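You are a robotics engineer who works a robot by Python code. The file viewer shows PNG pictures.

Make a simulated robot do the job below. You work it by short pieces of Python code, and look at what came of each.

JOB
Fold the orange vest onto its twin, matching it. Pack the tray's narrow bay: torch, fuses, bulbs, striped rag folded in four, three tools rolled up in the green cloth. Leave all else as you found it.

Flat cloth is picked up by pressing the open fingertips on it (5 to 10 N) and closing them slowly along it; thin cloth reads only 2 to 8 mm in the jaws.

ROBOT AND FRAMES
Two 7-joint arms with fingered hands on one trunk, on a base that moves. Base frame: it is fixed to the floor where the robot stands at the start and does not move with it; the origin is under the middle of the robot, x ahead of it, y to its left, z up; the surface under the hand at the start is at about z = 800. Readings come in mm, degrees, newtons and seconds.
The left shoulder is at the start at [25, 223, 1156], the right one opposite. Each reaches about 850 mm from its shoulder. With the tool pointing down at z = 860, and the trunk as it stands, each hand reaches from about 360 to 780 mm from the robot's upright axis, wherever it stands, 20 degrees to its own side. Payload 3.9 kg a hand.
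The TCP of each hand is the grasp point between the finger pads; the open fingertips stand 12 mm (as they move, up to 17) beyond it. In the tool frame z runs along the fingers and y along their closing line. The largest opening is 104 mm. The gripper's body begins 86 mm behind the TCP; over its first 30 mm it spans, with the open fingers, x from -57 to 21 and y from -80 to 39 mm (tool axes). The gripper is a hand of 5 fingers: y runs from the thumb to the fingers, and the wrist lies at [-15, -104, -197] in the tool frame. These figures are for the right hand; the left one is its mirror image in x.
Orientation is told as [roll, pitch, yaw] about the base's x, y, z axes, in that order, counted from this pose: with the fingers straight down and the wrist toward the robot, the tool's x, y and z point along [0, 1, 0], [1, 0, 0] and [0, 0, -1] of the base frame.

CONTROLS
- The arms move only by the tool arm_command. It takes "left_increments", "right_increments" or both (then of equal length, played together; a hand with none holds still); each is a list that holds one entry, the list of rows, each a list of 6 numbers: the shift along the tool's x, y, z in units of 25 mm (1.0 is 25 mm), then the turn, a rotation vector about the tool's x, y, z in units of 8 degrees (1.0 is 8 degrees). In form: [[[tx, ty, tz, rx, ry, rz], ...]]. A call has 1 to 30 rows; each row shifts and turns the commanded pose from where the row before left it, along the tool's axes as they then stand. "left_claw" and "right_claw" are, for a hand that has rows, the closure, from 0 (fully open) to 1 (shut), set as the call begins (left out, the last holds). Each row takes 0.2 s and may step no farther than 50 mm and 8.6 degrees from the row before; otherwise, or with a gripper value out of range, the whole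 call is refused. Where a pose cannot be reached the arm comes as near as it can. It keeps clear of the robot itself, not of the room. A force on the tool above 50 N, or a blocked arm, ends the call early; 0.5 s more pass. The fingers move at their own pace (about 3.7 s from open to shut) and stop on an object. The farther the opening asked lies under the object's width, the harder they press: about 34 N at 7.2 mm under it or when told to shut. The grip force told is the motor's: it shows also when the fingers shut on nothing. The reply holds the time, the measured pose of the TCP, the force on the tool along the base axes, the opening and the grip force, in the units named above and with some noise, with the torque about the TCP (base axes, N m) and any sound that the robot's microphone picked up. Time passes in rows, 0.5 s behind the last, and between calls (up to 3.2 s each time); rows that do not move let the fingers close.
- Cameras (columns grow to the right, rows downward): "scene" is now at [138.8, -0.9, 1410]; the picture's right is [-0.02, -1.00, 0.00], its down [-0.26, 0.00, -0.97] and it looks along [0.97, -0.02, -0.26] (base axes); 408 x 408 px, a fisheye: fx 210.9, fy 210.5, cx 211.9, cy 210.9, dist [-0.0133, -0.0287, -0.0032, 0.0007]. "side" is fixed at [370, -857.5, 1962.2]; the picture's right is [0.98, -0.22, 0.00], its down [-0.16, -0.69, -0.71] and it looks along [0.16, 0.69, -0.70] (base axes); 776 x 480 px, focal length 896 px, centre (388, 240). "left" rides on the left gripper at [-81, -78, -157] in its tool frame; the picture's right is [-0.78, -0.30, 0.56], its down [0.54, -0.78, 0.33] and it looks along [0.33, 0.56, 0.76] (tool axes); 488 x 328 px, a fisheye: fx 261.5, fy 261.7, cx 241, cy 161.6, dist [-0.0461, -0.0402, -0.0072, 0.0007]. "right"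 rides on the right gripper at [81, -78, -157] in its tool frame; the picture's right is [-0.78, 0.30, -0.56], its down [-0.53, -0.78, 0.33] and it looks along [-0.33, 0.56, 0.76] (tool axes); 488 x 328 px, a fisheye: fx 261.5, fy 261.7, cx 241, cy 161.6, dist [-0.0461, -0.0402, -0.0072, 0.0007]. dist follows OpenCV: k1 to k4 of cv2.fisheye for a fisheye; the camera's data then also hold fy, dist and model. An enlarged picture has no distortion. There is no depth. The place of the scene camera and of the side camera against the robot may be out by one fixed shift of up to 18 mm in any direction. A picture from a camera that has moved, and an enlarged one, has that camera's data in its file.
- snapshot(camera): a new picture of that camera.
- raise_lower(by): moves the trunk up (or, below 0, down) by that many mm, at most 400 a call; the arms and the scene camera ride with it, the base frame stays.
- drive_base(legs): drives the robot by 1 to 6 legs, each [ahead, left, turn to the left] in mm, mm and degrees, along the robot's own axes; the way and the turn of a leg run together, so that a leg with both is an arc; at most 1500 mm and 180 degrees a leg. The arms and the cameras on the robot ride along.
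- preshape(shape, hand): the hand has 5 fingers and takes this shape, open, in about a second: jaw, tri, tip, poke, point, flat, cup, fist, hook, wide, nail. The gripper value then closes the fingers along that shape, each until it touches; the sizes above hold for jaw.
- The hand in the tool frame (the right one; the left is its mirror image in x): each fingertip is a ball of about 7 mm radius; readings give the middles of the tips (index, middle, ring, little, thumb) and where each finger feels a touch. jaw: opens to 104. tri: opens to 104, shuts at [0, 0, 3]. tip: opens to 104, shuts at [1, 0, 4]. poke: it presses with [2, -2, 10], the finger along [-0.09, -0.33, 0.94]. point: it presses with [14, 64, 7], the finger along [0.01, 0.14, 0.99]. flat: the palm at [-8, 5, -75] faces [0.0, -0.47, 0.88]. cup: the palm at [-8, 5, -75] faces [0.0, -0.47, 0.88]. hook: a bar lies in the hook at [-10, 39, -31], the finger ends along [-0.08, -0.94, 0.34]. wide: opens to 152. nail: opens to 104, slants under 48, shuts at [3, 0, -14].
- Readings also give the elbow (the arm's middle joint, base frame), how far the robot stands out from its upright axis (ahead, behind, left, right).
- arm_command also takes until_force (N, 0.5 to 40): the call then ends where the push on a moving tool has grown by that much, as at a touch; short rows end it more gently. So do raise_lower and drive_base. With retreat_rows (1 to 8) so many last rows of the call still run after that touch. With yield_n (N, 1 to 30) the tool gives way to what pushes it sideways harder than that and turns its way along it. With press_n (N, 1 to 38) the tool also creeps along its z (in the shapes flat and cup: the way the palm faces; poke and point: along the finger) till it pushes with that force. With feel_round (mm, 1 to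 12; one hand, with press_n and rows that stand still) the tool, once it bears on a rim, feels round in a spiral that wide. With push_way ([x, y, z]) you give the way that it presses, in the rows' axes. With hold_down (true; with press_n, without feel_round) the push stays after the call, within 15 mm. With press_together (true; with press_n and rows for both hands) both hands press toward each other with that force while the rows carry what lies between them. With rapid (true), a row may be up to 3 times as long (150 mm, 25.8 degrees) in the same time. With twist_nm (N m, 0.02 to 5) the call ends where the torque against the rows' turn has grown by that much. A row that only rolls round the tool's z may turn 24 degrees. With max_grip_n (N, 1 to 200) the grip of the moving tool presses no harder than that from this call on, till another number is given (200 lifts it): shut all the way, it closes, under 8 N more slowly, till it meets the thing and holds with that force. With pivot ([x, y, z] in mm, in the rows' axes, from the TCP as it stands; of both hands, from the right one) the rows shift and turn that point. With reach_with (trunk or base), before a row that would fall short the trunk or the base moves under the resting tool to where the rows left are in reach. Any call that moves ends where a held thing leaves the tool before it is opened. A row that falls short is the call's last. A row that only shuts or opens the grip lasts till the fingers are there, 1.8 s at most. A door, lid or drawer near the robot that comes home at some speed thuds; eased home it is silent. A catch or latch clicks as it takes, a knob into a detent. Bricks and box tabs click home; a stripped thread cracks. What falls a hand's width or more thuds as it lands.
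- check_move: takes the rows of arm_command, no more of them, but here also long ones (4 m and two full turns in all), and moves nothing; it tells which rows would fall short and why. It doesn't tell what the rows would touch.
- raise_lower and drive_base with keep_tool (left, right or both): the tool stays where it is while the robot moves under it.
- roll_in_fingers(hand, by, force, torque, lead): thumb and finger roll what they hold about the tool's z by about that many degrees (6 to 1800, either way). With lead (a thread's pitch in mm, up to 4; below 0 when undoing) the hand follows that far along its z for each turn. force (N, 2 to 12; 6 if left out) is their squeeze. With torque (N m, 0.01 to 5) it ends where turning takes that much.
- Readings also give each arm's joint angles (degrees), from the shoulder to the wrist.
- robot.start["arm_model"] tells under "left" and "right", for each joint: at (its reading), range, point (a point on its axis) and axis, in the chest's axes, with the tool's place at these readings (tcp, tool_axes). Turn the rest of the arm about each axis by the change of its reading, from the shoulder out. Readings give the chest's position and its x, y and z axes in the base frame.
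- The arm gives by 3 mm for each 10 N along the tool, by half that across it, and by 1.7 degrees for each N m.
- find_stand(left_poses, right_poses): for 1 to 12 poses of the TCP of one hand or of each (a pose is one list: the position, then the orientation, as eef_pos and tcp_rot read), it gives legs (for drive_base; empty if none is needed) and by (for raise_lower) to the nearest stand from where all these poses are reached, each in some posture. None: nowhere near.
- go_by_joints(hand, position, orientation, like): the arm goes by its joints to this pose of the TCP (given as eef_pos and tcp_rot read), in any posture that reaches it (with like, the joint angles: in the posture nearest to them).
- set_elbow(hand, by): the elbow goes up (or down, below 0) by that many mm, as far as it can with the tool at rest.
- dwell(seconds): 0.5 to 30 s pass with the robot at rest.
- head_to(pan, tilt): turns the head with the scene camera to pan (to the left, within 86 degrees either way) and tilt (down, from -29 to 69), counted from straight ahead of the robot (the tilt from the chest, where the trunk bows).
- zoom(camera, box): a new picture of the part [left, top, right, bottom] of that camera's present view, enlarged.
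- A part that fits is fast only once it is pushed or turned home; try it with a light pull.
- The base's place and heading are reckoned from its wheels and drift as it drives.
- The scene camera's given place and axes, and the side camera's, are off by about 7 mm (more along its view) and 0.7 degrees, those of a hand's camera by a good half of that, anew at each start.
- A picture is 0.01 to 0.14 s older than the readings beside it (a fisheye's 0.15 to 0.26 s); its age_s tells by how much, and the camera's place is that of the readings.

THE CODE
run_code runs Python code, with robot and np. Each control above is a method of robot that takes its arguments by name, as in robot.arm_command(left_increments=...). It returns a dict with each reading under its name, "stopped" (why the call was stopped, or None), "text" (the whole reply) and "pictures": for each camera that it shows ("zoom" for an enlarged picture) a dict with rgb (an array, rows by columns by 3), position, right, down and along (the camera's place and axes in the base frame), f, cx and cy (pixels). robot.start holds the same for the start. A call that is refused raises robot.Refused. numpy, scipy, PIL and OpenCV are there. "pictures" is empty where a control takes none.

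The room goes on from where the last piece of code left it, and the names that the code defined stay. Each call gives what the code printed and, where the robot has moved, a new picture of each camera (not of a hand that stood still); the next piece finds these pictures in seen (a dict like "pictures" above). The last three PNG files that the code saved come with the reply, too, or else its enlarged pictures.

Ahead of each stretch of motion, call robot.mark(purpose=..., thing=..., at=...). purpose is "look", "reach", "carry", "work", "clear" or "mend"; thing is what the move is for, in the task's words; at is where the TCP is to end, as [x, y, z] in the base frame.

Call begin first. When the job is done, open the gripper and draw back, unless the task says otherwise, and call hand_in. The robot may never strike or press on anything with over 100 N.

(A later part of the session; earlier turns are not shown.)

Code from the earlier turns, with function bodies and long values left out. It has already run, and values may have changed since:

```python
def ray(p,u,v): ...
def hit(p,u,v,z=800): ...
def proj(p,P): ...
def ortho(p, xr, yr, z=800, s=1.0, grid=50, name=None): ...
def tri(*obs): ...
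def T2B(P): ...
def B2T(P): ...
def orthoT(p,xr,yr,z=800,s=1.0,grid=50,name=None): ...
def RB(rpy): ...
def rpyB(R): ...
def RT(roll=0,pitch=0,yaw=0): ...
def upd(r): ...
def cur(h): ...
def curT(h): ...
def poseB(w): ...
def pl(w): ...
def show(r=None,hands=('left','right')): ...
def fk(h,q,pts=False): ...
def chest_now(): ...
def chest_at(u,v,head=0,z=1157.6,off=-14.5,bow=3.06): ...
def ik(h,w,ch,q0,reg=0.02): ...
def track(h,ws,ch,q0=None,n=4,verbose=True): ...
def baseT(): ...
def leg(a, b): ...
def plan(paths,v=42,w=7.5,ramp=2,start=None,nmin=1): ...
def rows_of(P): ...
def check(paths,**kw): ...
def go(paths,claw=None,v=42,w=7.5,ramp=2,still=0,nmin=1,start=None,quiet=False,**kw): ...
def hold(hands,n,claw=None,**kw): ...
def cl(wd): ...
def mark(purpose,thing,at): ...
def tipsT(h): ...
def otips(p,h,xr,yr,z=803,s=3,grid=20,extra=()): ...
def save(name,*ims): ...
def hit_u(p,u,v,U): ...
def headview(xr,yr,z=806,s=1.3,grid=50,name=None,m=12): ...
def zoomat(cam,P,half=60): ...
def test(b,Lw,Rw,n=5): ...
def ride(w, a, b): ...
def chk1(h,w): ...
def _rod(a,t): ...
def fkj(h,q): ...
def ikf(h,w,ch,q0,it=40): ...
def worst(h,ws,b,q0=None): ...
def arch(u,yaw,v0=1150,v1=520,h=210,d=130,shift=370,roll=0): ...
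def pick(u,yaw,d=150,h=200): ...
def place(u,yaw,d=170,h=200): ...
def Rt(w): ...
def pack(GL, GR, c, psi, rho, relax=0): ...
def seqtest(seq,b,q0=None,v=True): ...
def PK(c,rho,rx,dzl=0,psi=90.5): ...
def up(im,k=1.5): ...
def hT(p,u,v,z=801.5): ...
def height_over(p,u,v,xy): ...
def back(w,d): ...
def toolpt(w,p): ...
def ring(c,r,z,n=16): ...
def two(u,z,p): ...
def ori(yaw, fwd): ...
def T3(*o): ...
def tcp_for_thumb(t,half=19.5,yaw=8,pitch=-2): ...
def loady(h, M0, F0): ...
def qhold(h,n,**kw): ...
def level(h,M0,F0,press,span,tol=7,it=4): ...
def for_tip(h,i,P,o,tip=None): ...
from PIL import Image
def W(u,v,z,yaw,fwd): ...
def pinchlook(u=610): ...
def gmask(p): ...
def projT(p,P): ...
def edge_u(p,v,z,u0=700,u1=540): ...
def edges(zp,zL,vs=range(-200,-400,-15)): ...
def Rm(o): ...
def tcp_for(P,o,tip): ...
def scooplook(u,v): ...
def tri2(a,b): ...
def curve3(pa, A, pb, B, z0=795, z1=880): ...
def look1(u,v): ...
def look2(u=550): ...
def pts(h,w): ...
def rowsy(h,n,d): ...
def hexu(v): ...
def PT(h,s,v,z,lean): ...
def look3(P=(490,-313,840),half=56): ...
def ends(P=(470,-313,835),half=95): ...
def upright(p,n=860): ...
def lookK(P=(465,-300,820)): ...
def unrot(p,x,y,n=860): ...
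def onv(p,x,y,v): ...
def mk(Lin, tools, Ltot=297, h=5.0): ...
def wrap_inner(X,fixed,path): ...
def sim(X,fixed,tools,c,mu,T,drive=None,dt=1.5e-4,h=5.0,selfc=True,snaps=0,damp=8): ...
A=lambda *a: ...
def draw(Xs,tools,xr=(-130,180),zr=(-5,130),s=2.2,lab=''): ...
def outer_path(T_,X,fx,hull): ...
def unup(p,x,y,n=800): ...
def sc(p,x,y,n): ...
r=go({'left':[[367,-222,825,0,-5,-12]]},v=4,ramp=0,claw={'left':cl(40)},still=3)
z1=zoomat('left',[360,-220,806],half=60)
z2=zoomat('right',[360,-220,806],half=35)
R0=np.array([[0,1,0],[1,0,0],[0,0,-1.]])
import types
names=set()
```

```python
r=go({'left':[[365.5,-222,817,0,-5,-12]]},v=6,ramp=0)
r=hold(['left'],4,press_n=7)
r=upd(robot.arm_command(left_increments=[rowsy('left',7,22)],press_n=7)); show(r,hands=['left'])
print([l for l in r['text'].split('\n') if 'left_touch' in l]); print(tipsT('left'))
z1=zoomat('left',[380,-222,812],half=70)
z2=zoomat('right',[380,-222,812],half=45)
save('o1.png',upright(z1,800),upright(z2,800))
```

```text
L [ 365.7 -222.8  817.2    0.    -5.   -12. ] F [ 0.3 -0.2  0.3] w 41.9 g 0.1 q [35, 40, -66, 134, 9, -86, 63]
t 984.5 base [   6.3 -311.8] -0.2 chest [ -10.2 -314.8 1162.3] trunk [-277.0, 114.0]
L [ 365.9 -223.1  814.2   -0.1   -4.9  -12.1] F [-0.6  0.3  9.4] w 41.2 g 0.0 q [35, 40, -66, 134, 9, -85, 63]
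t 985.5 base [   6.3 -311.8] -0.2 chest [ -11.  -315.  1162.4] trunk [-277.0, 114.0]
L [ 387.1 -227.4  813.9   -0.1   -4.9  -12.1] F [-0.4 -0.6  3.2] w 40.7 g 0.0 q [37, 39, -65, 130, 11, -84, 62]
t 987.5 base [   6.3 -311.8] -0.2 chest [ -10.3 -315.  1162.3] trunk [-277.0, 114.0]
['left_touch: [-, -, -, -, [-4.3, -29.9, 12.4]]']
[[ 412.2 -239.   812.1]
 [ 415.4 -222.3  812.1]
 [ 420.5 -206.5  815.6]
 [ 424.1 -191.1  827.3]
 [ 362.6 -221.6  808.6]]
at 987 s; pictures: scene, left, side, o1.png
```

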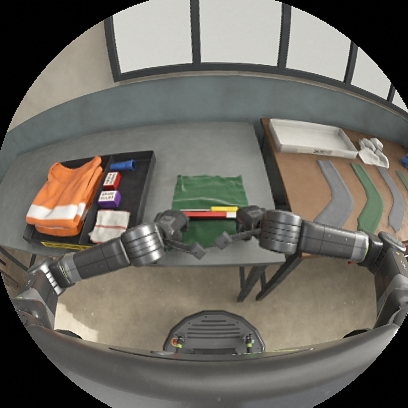

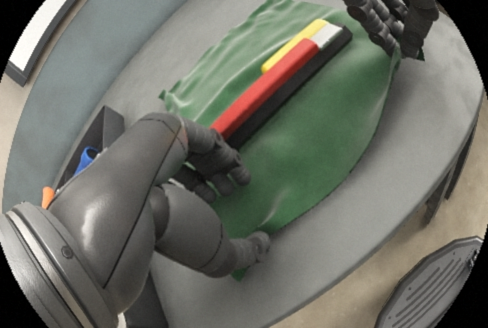

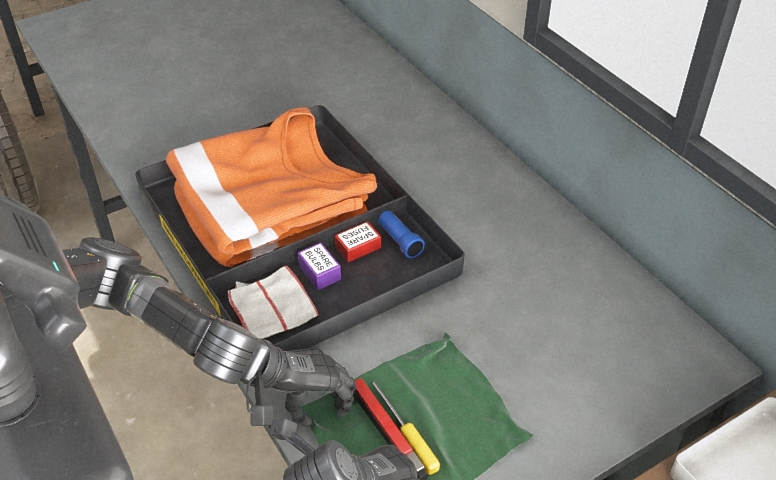

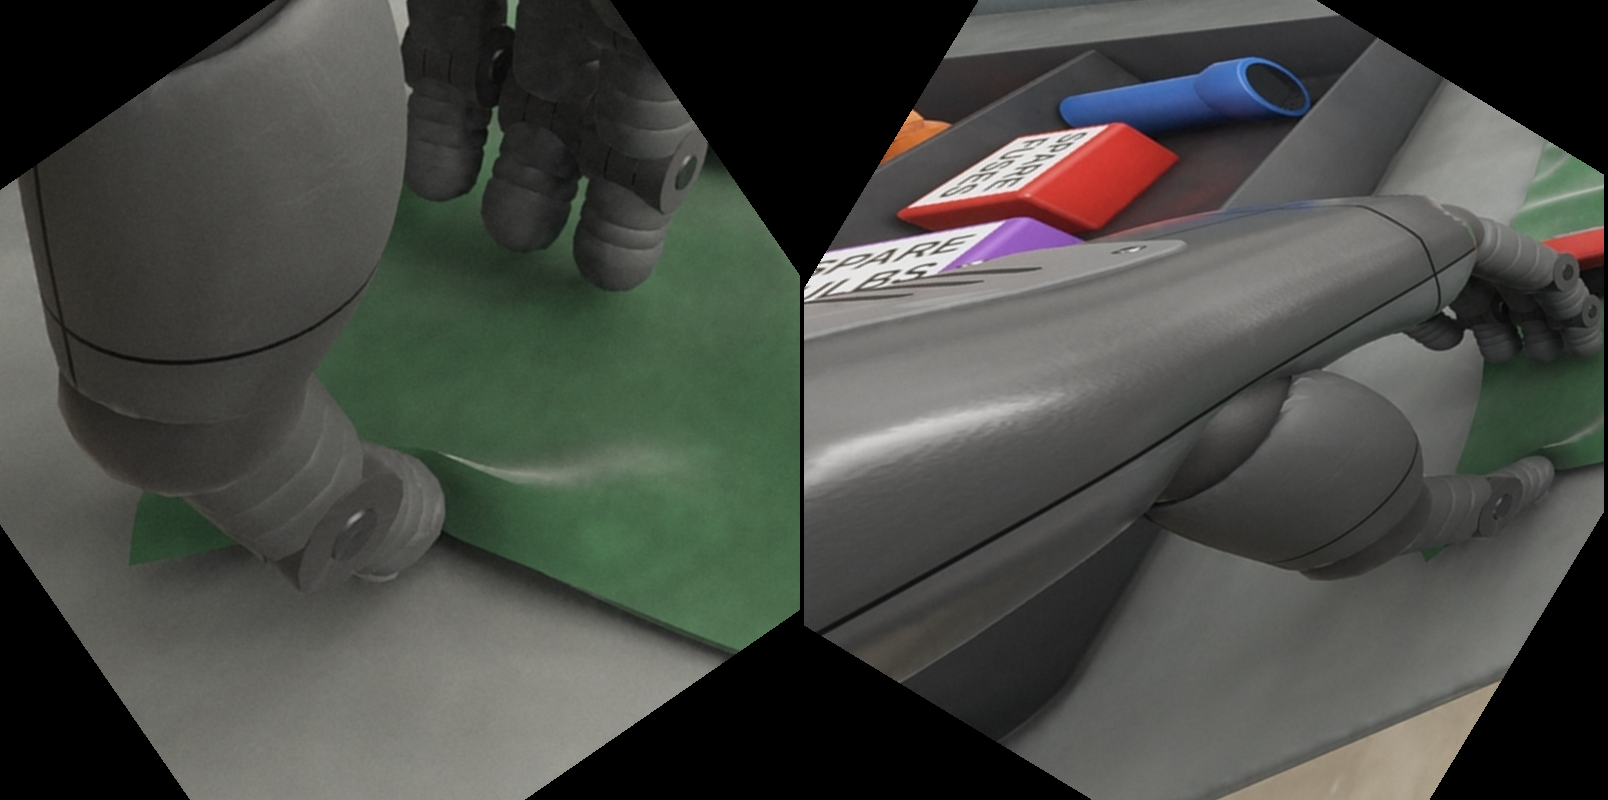

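```python
r=hold(['left'],3,press_n=8)
r=hold(['left'],5,claw={'left':cl(22)},press_n=8)
print([l for l in r['text'].split('\n') if 'left_touch' in l]); print(tipsT('left'))
z1=zoomat('left',[385,-226,812],half=70)
z2=zoomat('right',[385,-226,812],half=45)
save('o1.png',upright(z1,800),upright(z2,800))
```

```text
L [ 387.7 -227.7  814.2   -0.2   -5.   -12.1] F [-0.1 -0.3  8.5] w 40.0 g 0.0 q [37, 39, -65, 130, 11, -84, 62]
t 988.3 base [   6.3 -311.8] -0.2 chest [ -10.9 -315.1 1162.4] trunk [-277.0, 114.0]
L [ 388.6 -227.8  810.6   -0.1   -5.4  -12.1] F [ 1.1 -0.7  9.2] w 11.5 g 0.6 q [36, 39, -65, 129, 10, -83, 62]
t 991.4 base [   6.3 -311.8] -0.2 chest [ -10.7 -315.2 1162.4] trunk [-277.0, 114.0]
['left_touch: [-, -, -, -, [-4.8, -10.6, 9.9]]']
[[ 398.6 -236.   809.1]
 [ 399.9 -219.1  808.7]
 [ 401.1 -202.7  811.3]
 [ 405.5 -187.2  823.4]
 [ 381.1 -227.   808.9]]
at 991 s; pictures: scene, left, side, o1.png
```

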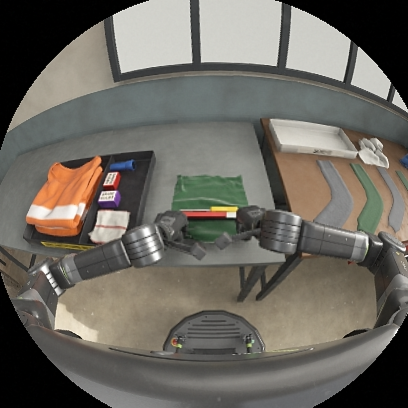

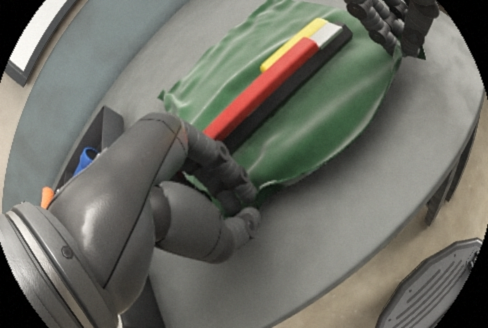

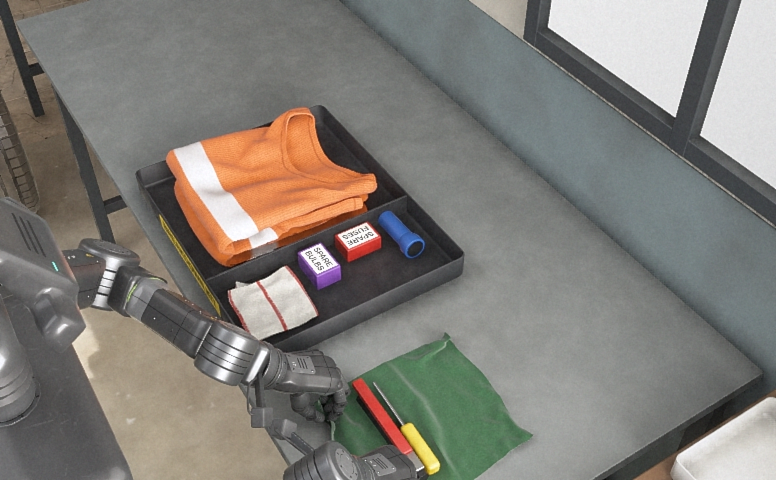

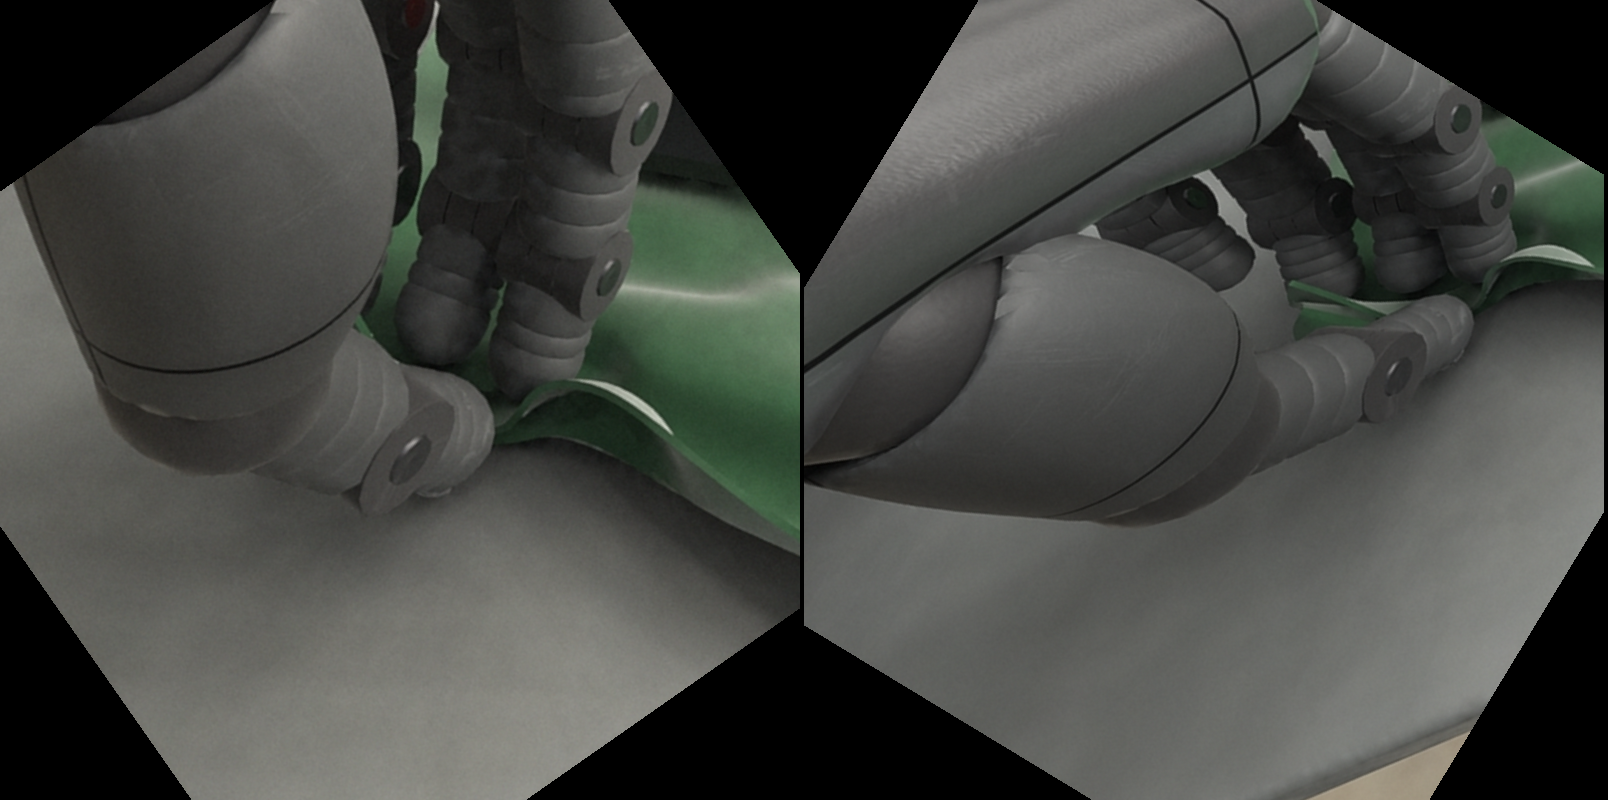

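```python
r=upd(robot.arm_command(left_increments=[rowsy('left',2,-2)+[[0.]*6]*2],left_claw=1.0,press_n=6)); show(r,hands=['left'])
r=go({'left':[[388,-226,830,0,-4,-12]]},v=6,ramp=1)
z1=zoomat('left',[385,-226,822],half=80)
z2=zoomat('right',[385,-226,822],half=45)
save('o1.png',upright(z1,800),upright(z2,800))
```

```text
L [ 385.9 -227.6  810.7   -0.1   -5.4  -12.1] F [-0.3 -0.9  7.1] w 1.6 g 33.8 q [36, 39, -65, 130, 10, -83, 62]
t 992.8 base [   6.3 -311.7] -0.2 chest [ -10.9 -314.9 1162.3] trunk [-277.0, 114.0]
L [ 387.9 -225.3  827.     0.1   -3.9  -11.8] F [ 0.1 -0.3  0.2] w 0.0 g 33.9 q [38, 38, -63, 131, 14, -87, 61]
t 994.2 base [   6.3 -311.8] -0.2 chest [  -9.9 -314.9 1162.3] trunk [-277.0, 114.0]
at 994 s; pictures: scene, left, side, o1.png
```

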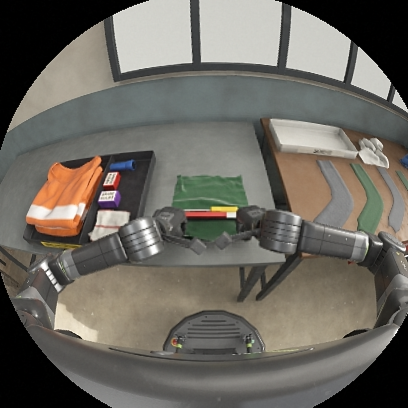

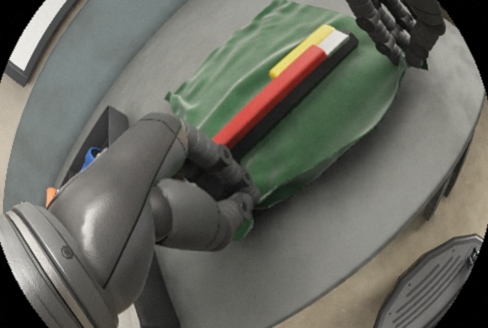

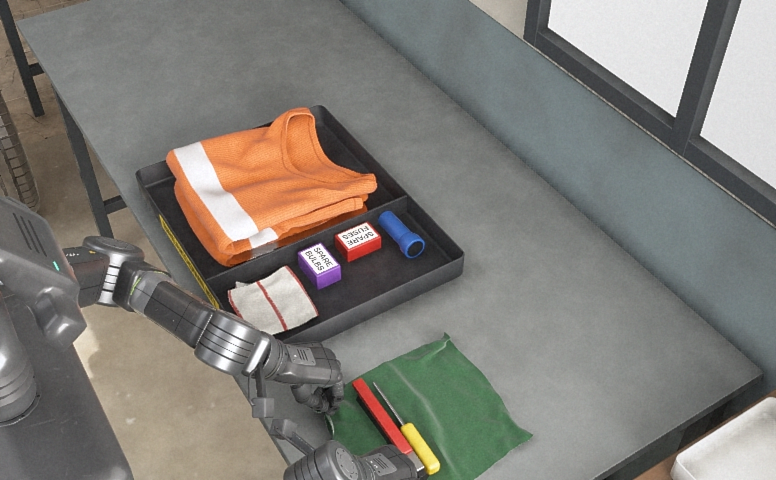

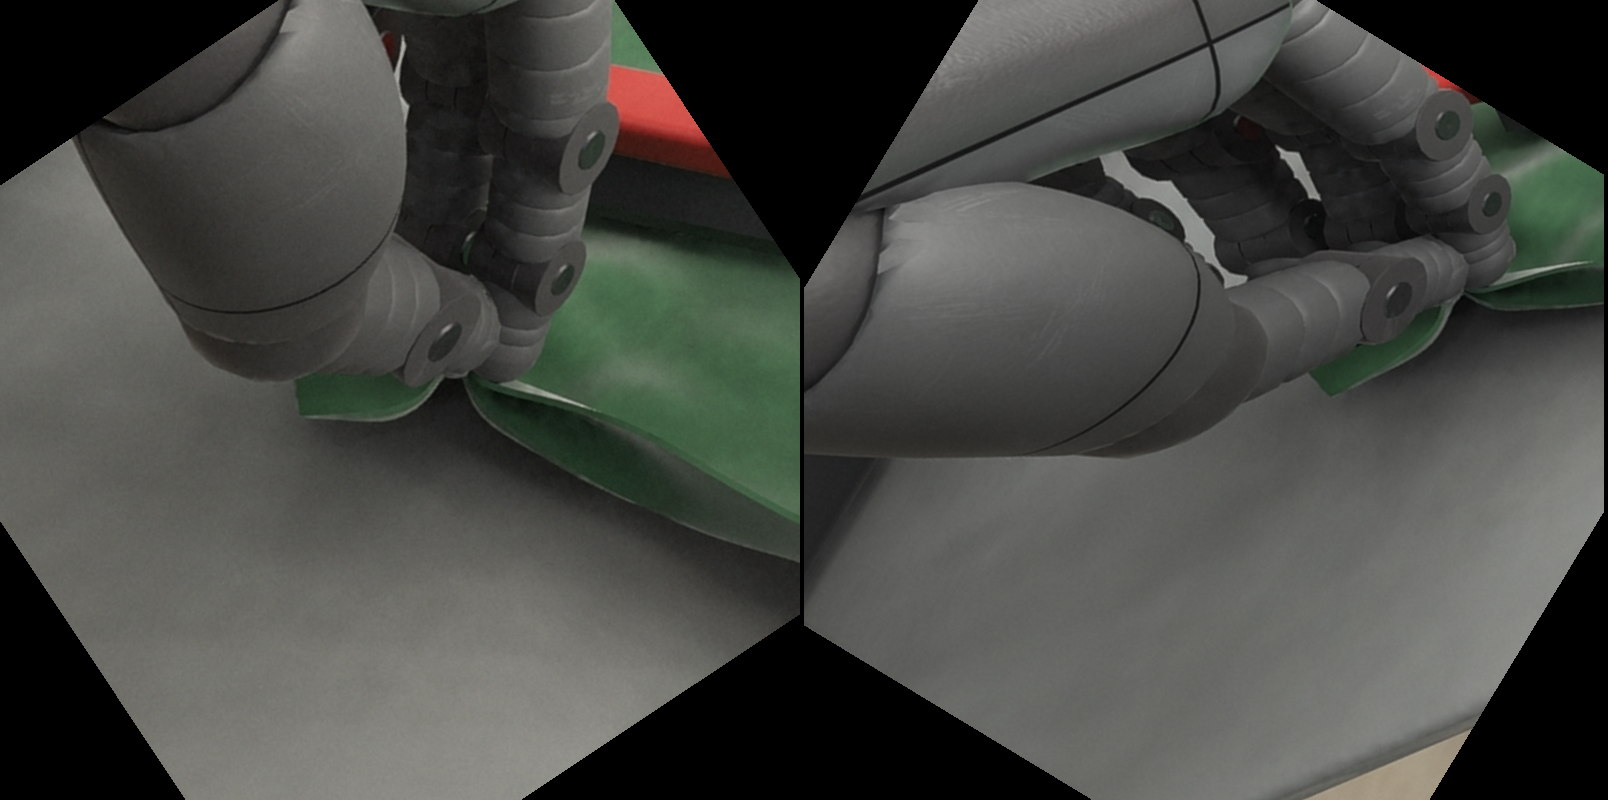

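```python
pl_=robot.snapshot(camera='left')['pictures']['left'];pr=robot.snapshot(camera='right')['pictures']['right']
zp=zoomat('scene',[460,-313,820],half=45)
Image.fromarray(np.vstack([orthoT(p,(420,510),(-440,-180),z=z,s=4,grid=10) for p,z in ((zp,830),(zp,823),(pr,830))])).save('o1.png')
print([ (j['at'],j['range']) for j in robot.start['arm_model']['right']['joints']] if 'joints' in robot.start['arm_model']['right'] else robot.start['arm_model']['right'].keys())
paths={'left':[[392,-224,860,0,0,-12],[420,-223,884,0,4,-12],[450,-222,888,0,8,-12],[478,-222,874,0,12,-12]],
       'right':[[402,-404,852,0,0,12],[424,-405,868,0,4,12],[448,-405,871,0,8,12],[468,-405,860,0,12,12]]}
check(paths,v=14)
```

```text
dict_keys(['at', 'range', 'point', 'axis', 'slides', 'tcp', 'tool_axes'])
12 rows; every row is in reach
left fingertips at the last pose, as now bent (base frame): [[533.0, -65.0, 867.0], [524.0, -47.0, 871.0], [521.0, -31.0, 872.0], [523.0, -15.0, 884.0], [529.0, -59.0, 874.0]]
right fingertips at the last pose, as now bent (base frame): [[576.0, -226.0, 853.0], [580.0, -243.0, 856.0], [586.0, -258.0, 859.0], [599.0, -270.0, 872.0], [568.0, -235.0, 860.0]]
at 994 s; pictures: scene, side, o1.png
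```

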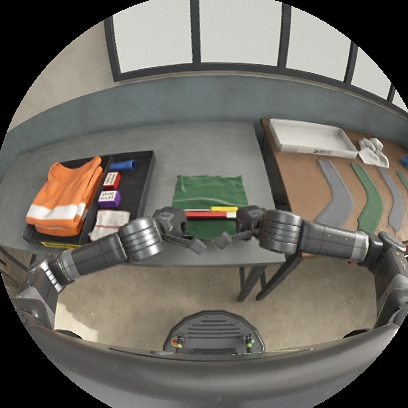

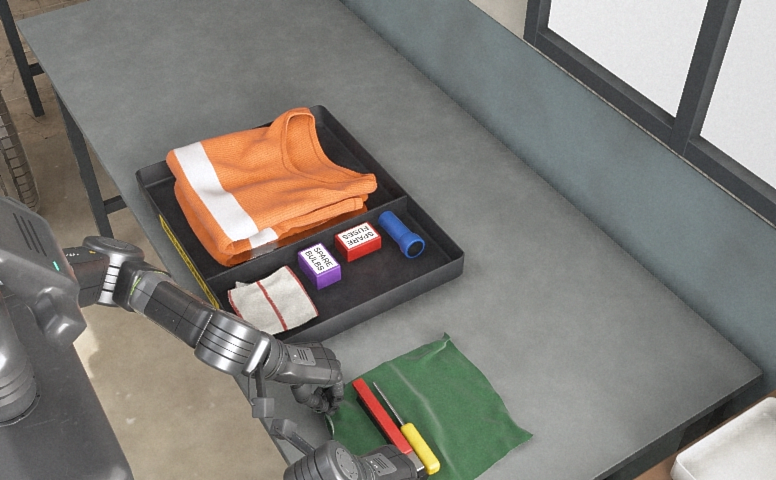

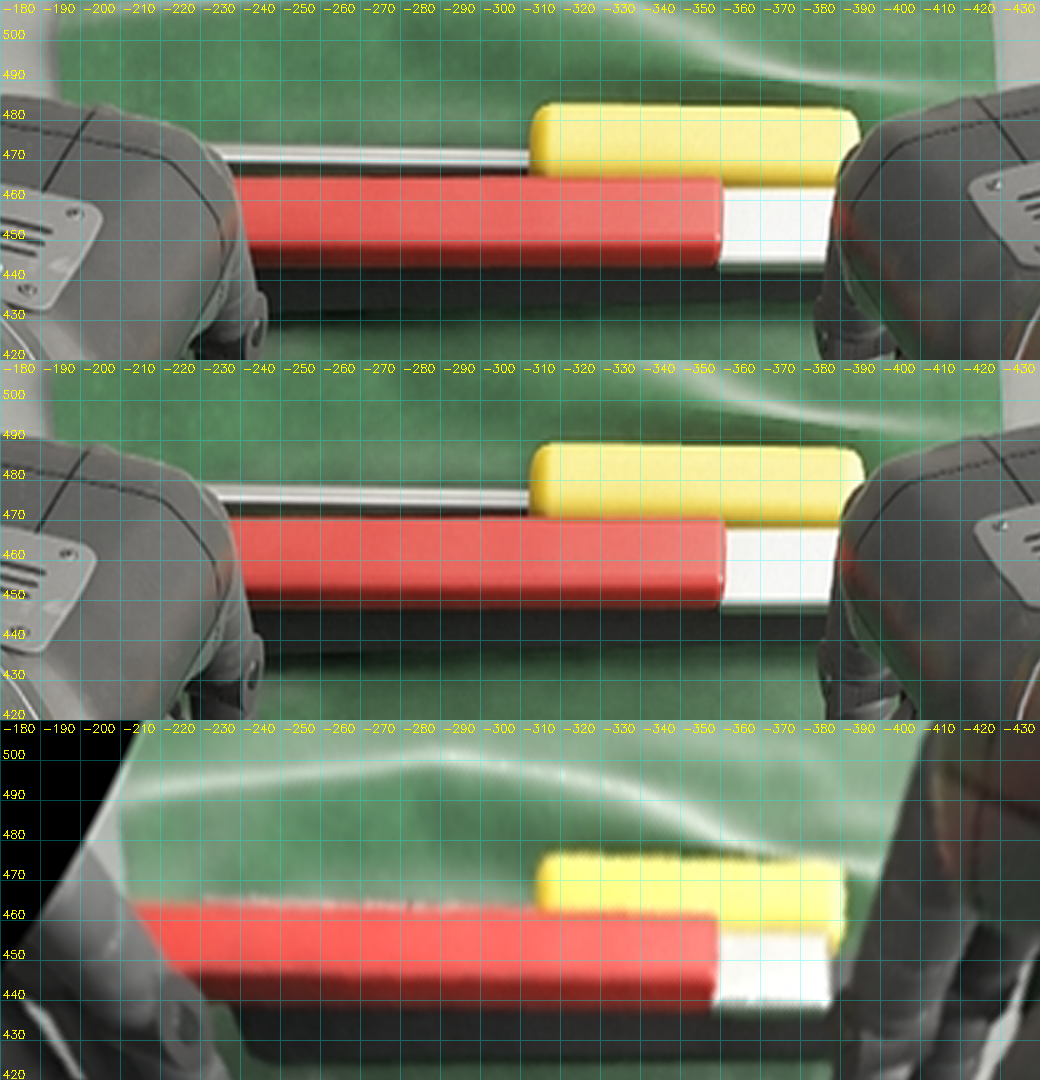

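```python
mark('work','green cloth, near flap over the tools',[480,-222,872])
paths={'left':[[394,-224,858,0,0,-12],[422,-223,882,0,4,-12],[452,-222,886,0,8,-12],[480,-222,872,0,12,-12]],
       'right':[[403,-404,851,0,0,12],[426,-405,867,0,4,12],[450,-405,870,0,8,12],[470,-405,859,0,12,12]]}
r=go(paths,v=11,still=2)
look3((465,-313,840),half=45)
```

```text
L [ 480.8 -222.3  871.1   -0.1   12.1  -12.2] F [ 0.4 -0.1  0.3] w 0.0 g 34.1 q [55, 29, -55, 106, 42, -94, 45]
R [ 470.9 -404.8  858.2    0.2   12.1   11.9] F [0.2 0.2 0.4] w 0.0 g 33.9 q [60, 32, -65, 107, 45, -88, 52]
t 997.9 base [   6.3 -311.8] -0.2 chest [  -8.8 -315.  1162.5] trunk [-277.0, 114.0]
at 998 s; pictures: scene, right, left, side, o1.png, o2.png, o3.png
```

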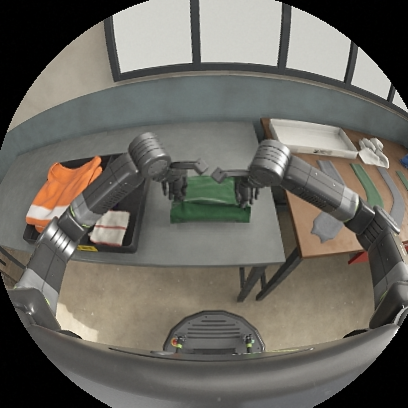

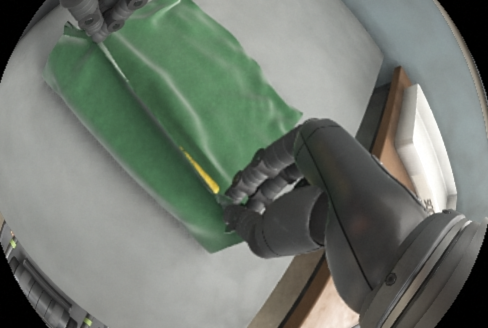

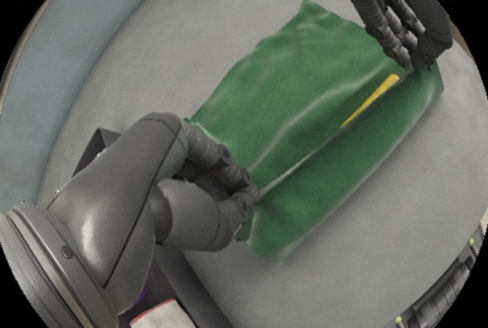

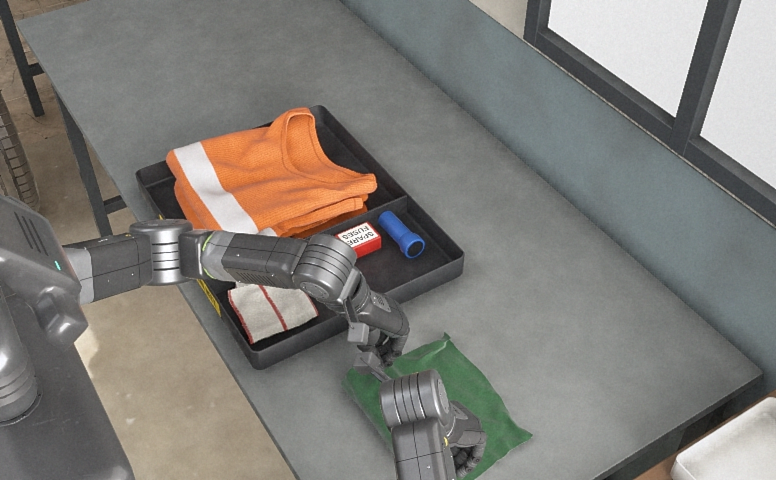

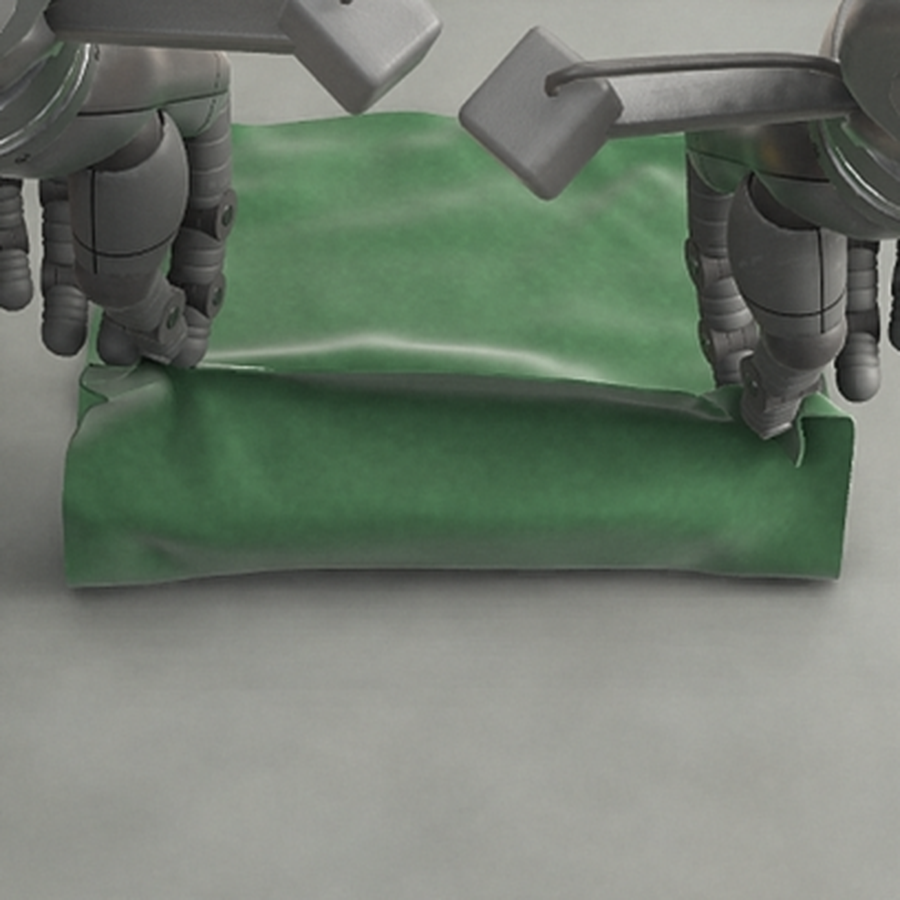

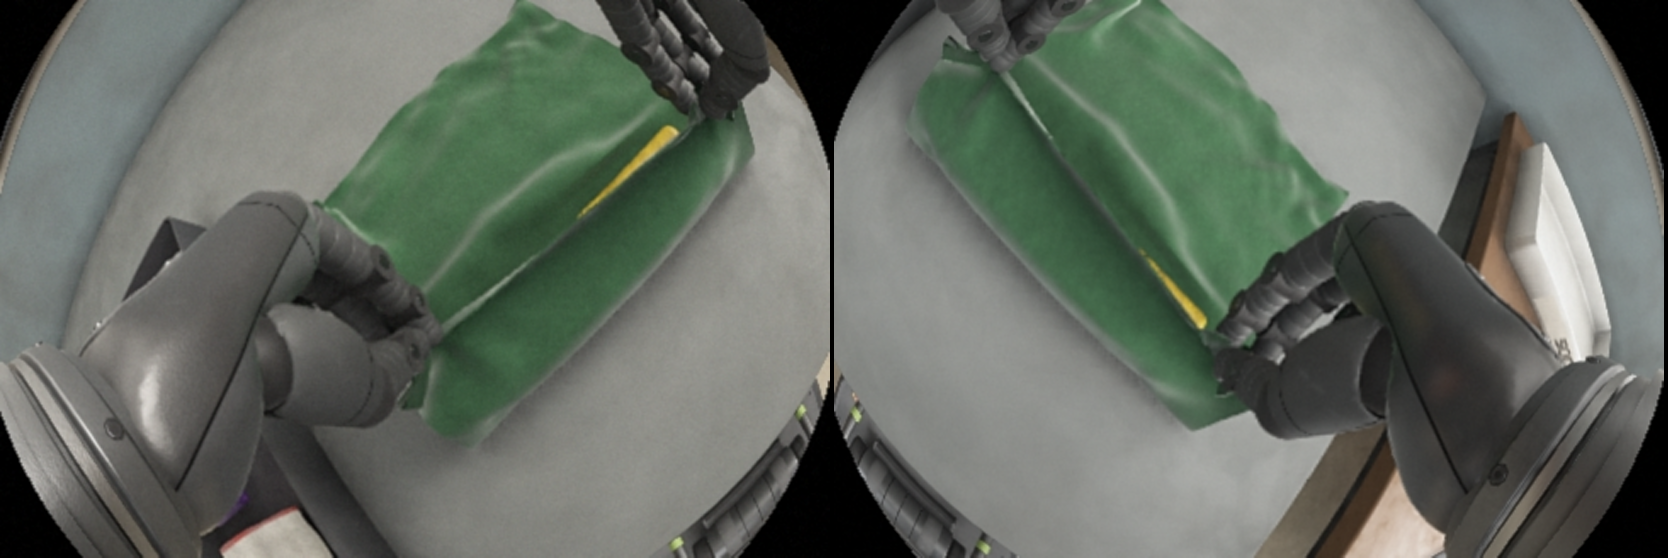

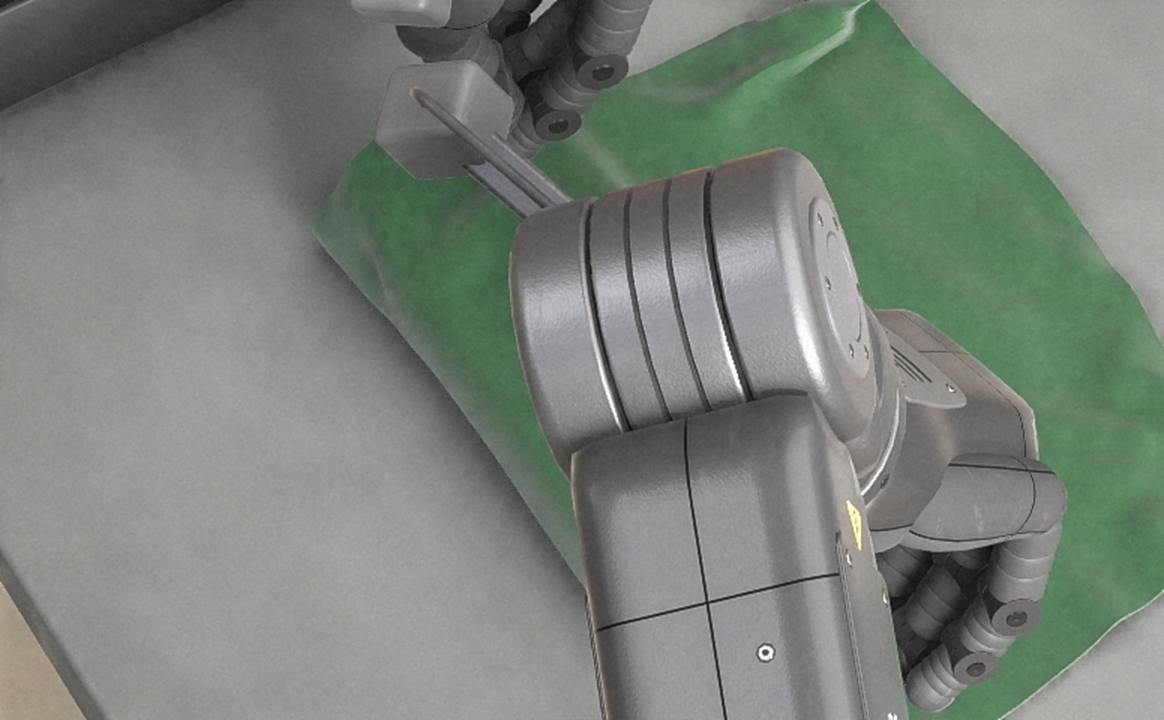

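```python
paths={'left':[[494,-222,854,0,18,-12],[500,-222,836,0,24,-12]],
       'right':[[481,-405,849,0,18,12],[487,-405,837,0,24,12]]}
check(paths,v=9)
r=go(paths,v=9,still=2)
look3((475,-313,830),half=45)
```

```text
7 rows; every row is in reach
left fingertips at the last pose, as now bent (base frame): [[551.0, -58.0, 829.0], [543.0, -40.0, 834.0], [541.0, -24.0, 835.0], [545.0, -8.0, 847.0], [549.0, -52.0, 836.0]]
right fingertips at the last pose, as now bent (base frame): [[592.0, -221.0, 829.0], [597.0, -238.0, 833.0], [603.0, -253.0, 836.0], [618.0, -263.0, 848.0], [586.0, -230.0, 838.0]]
L [ 499.5 -222.1  836.2    0.1   24.   -11.9] F [ 0.2 -0.6  0.6] w 0.0 g 33.8 q [58, 22, -56, 88, 48, -95, 38]
R [ 486.7 -404.8  838.    -0.3   24.    11.8] F [0.2 0.3 2.2] w 0.0 g 34.3 q [64, 26, -67, 91, 55, -90, 45]
t 999.8 base [   6.3 -311.8] -0.2 chest [  -8.6 -315.  1162.1] trunk [-277.0, 114.0]
at 1000 s; pictures: scene, right, left, side, o1.png, o2.png, o3.png
```

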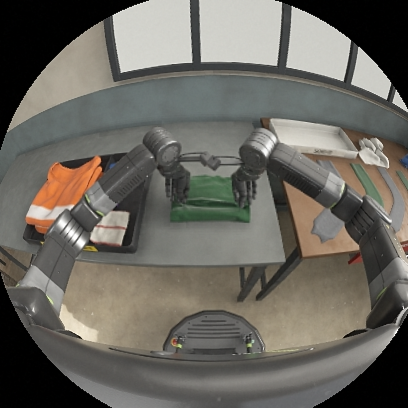

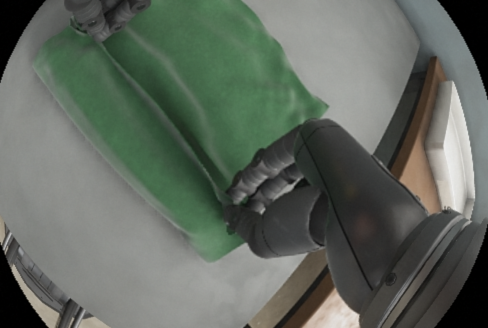

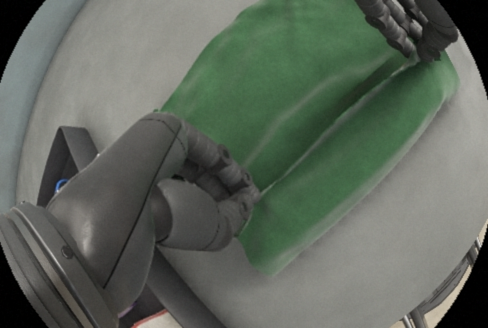

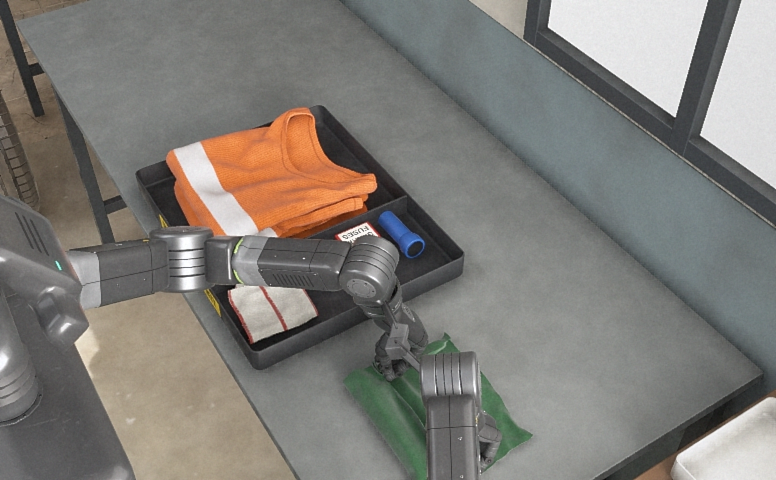

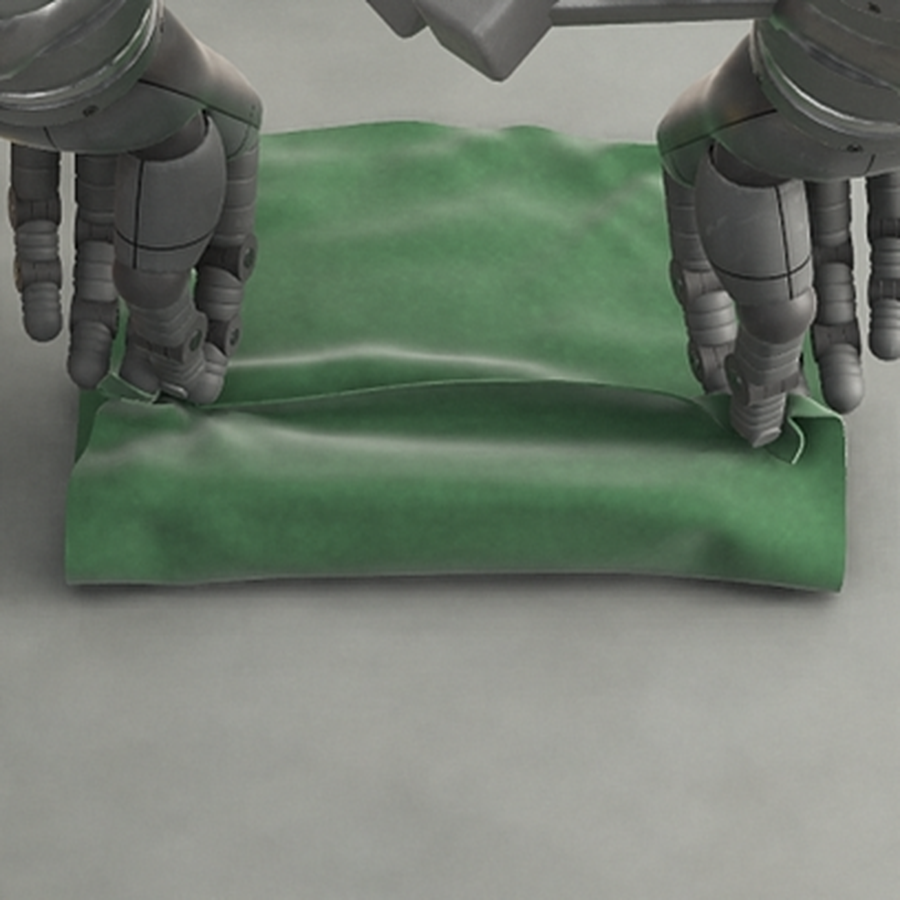

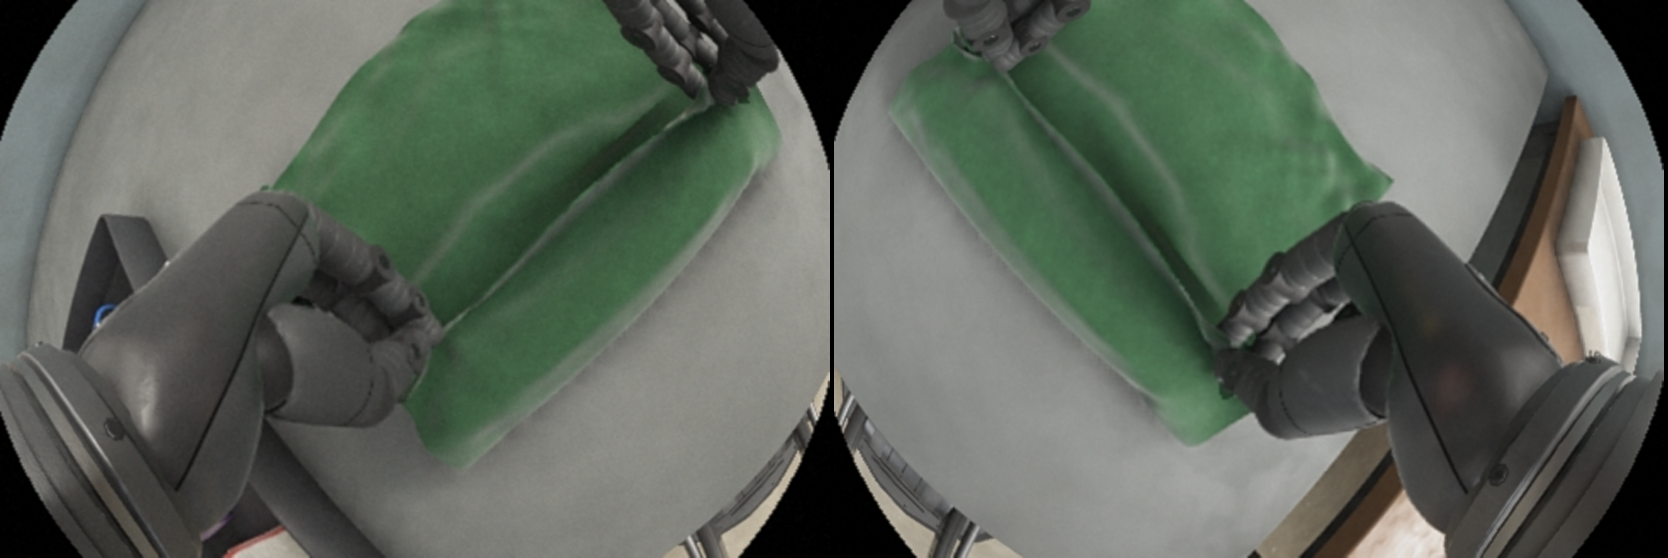

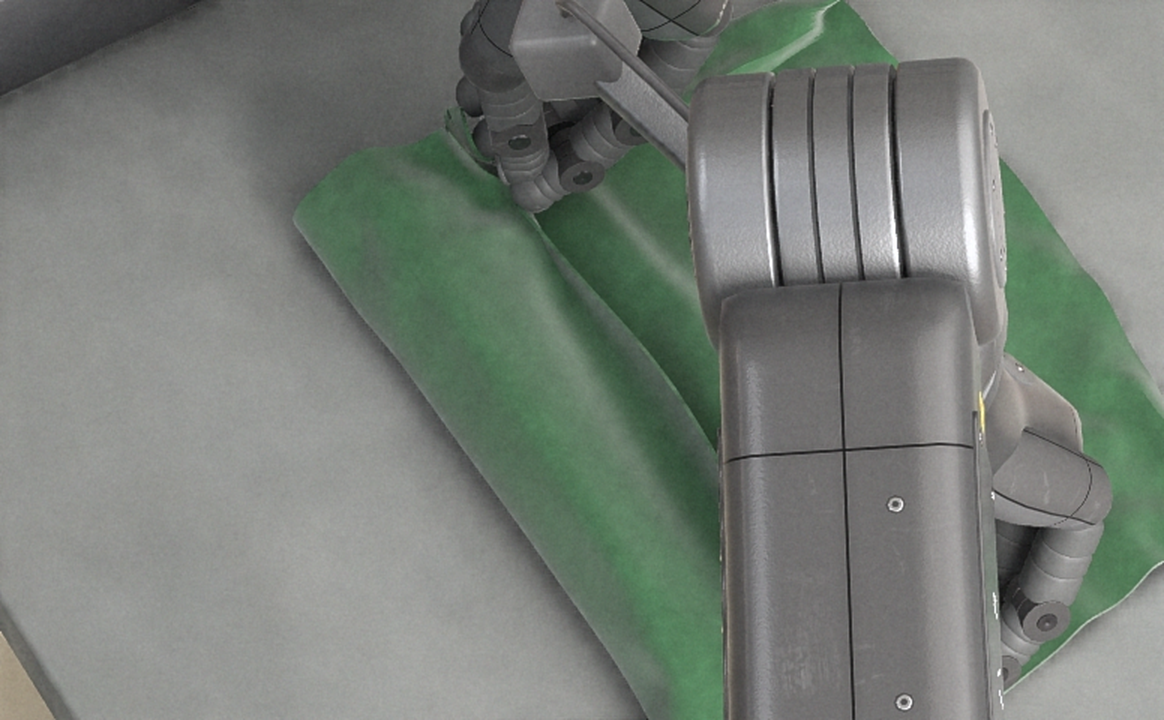

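```python
pl_=robot.snapshot(camera='left')['pictures']['left'];pr=robot.snapshot(camera='right')['pictures']['right']
zp=zoomat('scene',[470,-313,820],half=45)
Image.fromarray(np.vstack([orthoT(p,(410,530),(-450,-170),z=z,s=3,grid=10) for p,z in ((zp,812),(pl_,816),(pr,816))])).save('o1.png')
```

```text
at 1000 s; pictures: o1.png
```

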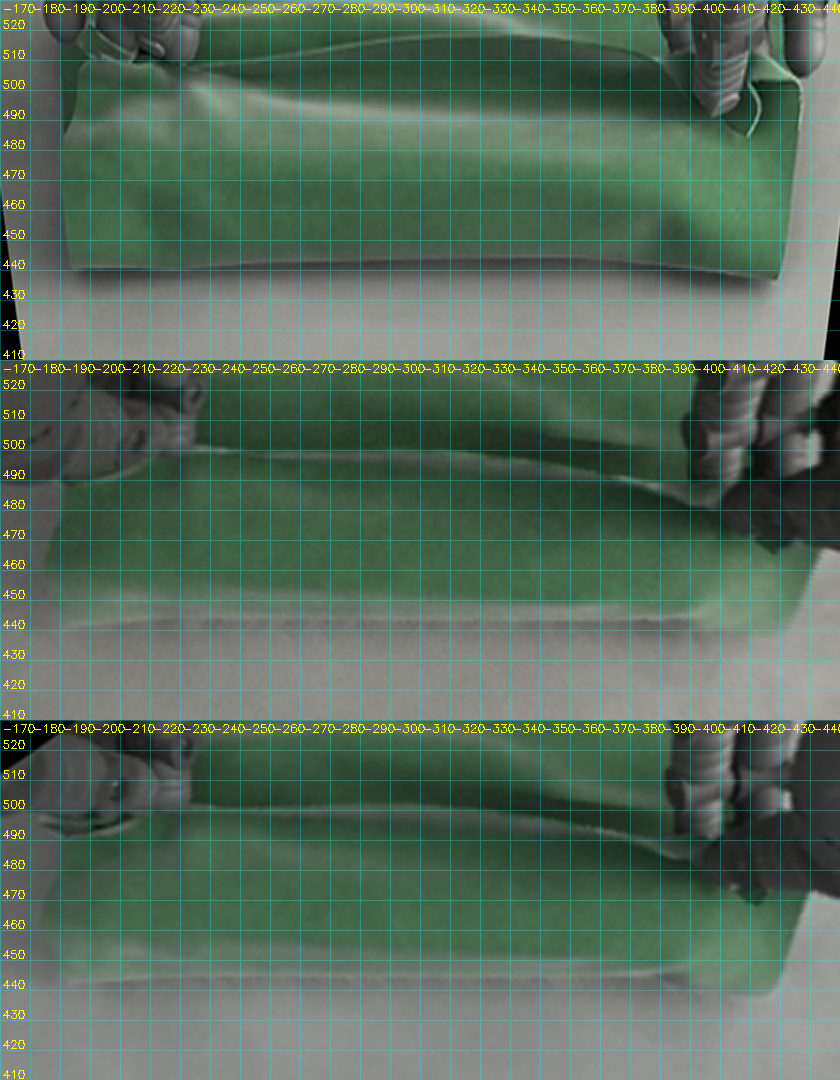

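```python
mark('clear','green cloth, near flap',[505,-405,850])
r=go({'right':[[500,-402,838,0,20,12]]},v=4,ramp=0,claw={'right':cl(28)},still=2)
zp=zoomat('scene',[480,-360,830],half=30)
z1=zoomat('right',[490,-400,830],half=90)
z2=zoomat('left',[490,-390,830],half=50)
Image.fromarray(zp['rgb']).resize((800,800),Image.LANCZOS).save('o1.png')
save('o2.png',upright(z1,800),upright(z2,800))
print(tipsT('right'))
```

```text
R [ 498.8 -402.   837.2    0.    19.8   12. ] F [ 0.3 -0.2  0.4] w 27.1 g 0.1 q [63, 26, -67, 92, 52, -87, 45]
t 1001.8 base [   6.3 -311.8] -0.2 chest [  -8.3 -315.  1162.1] trunk [-277.0, 114.0]
[[ 515.2 -392.6  826.2]
 [ 519.7 -409.3  826.6]
 [ 524.7 -423.6  829.5]
 [ 534.2 -438.1  840.3]
 [ 477.3 -406.4  841.7]]
at 1002 s; pictures: scene, right, side, o1.png, o2.png
```

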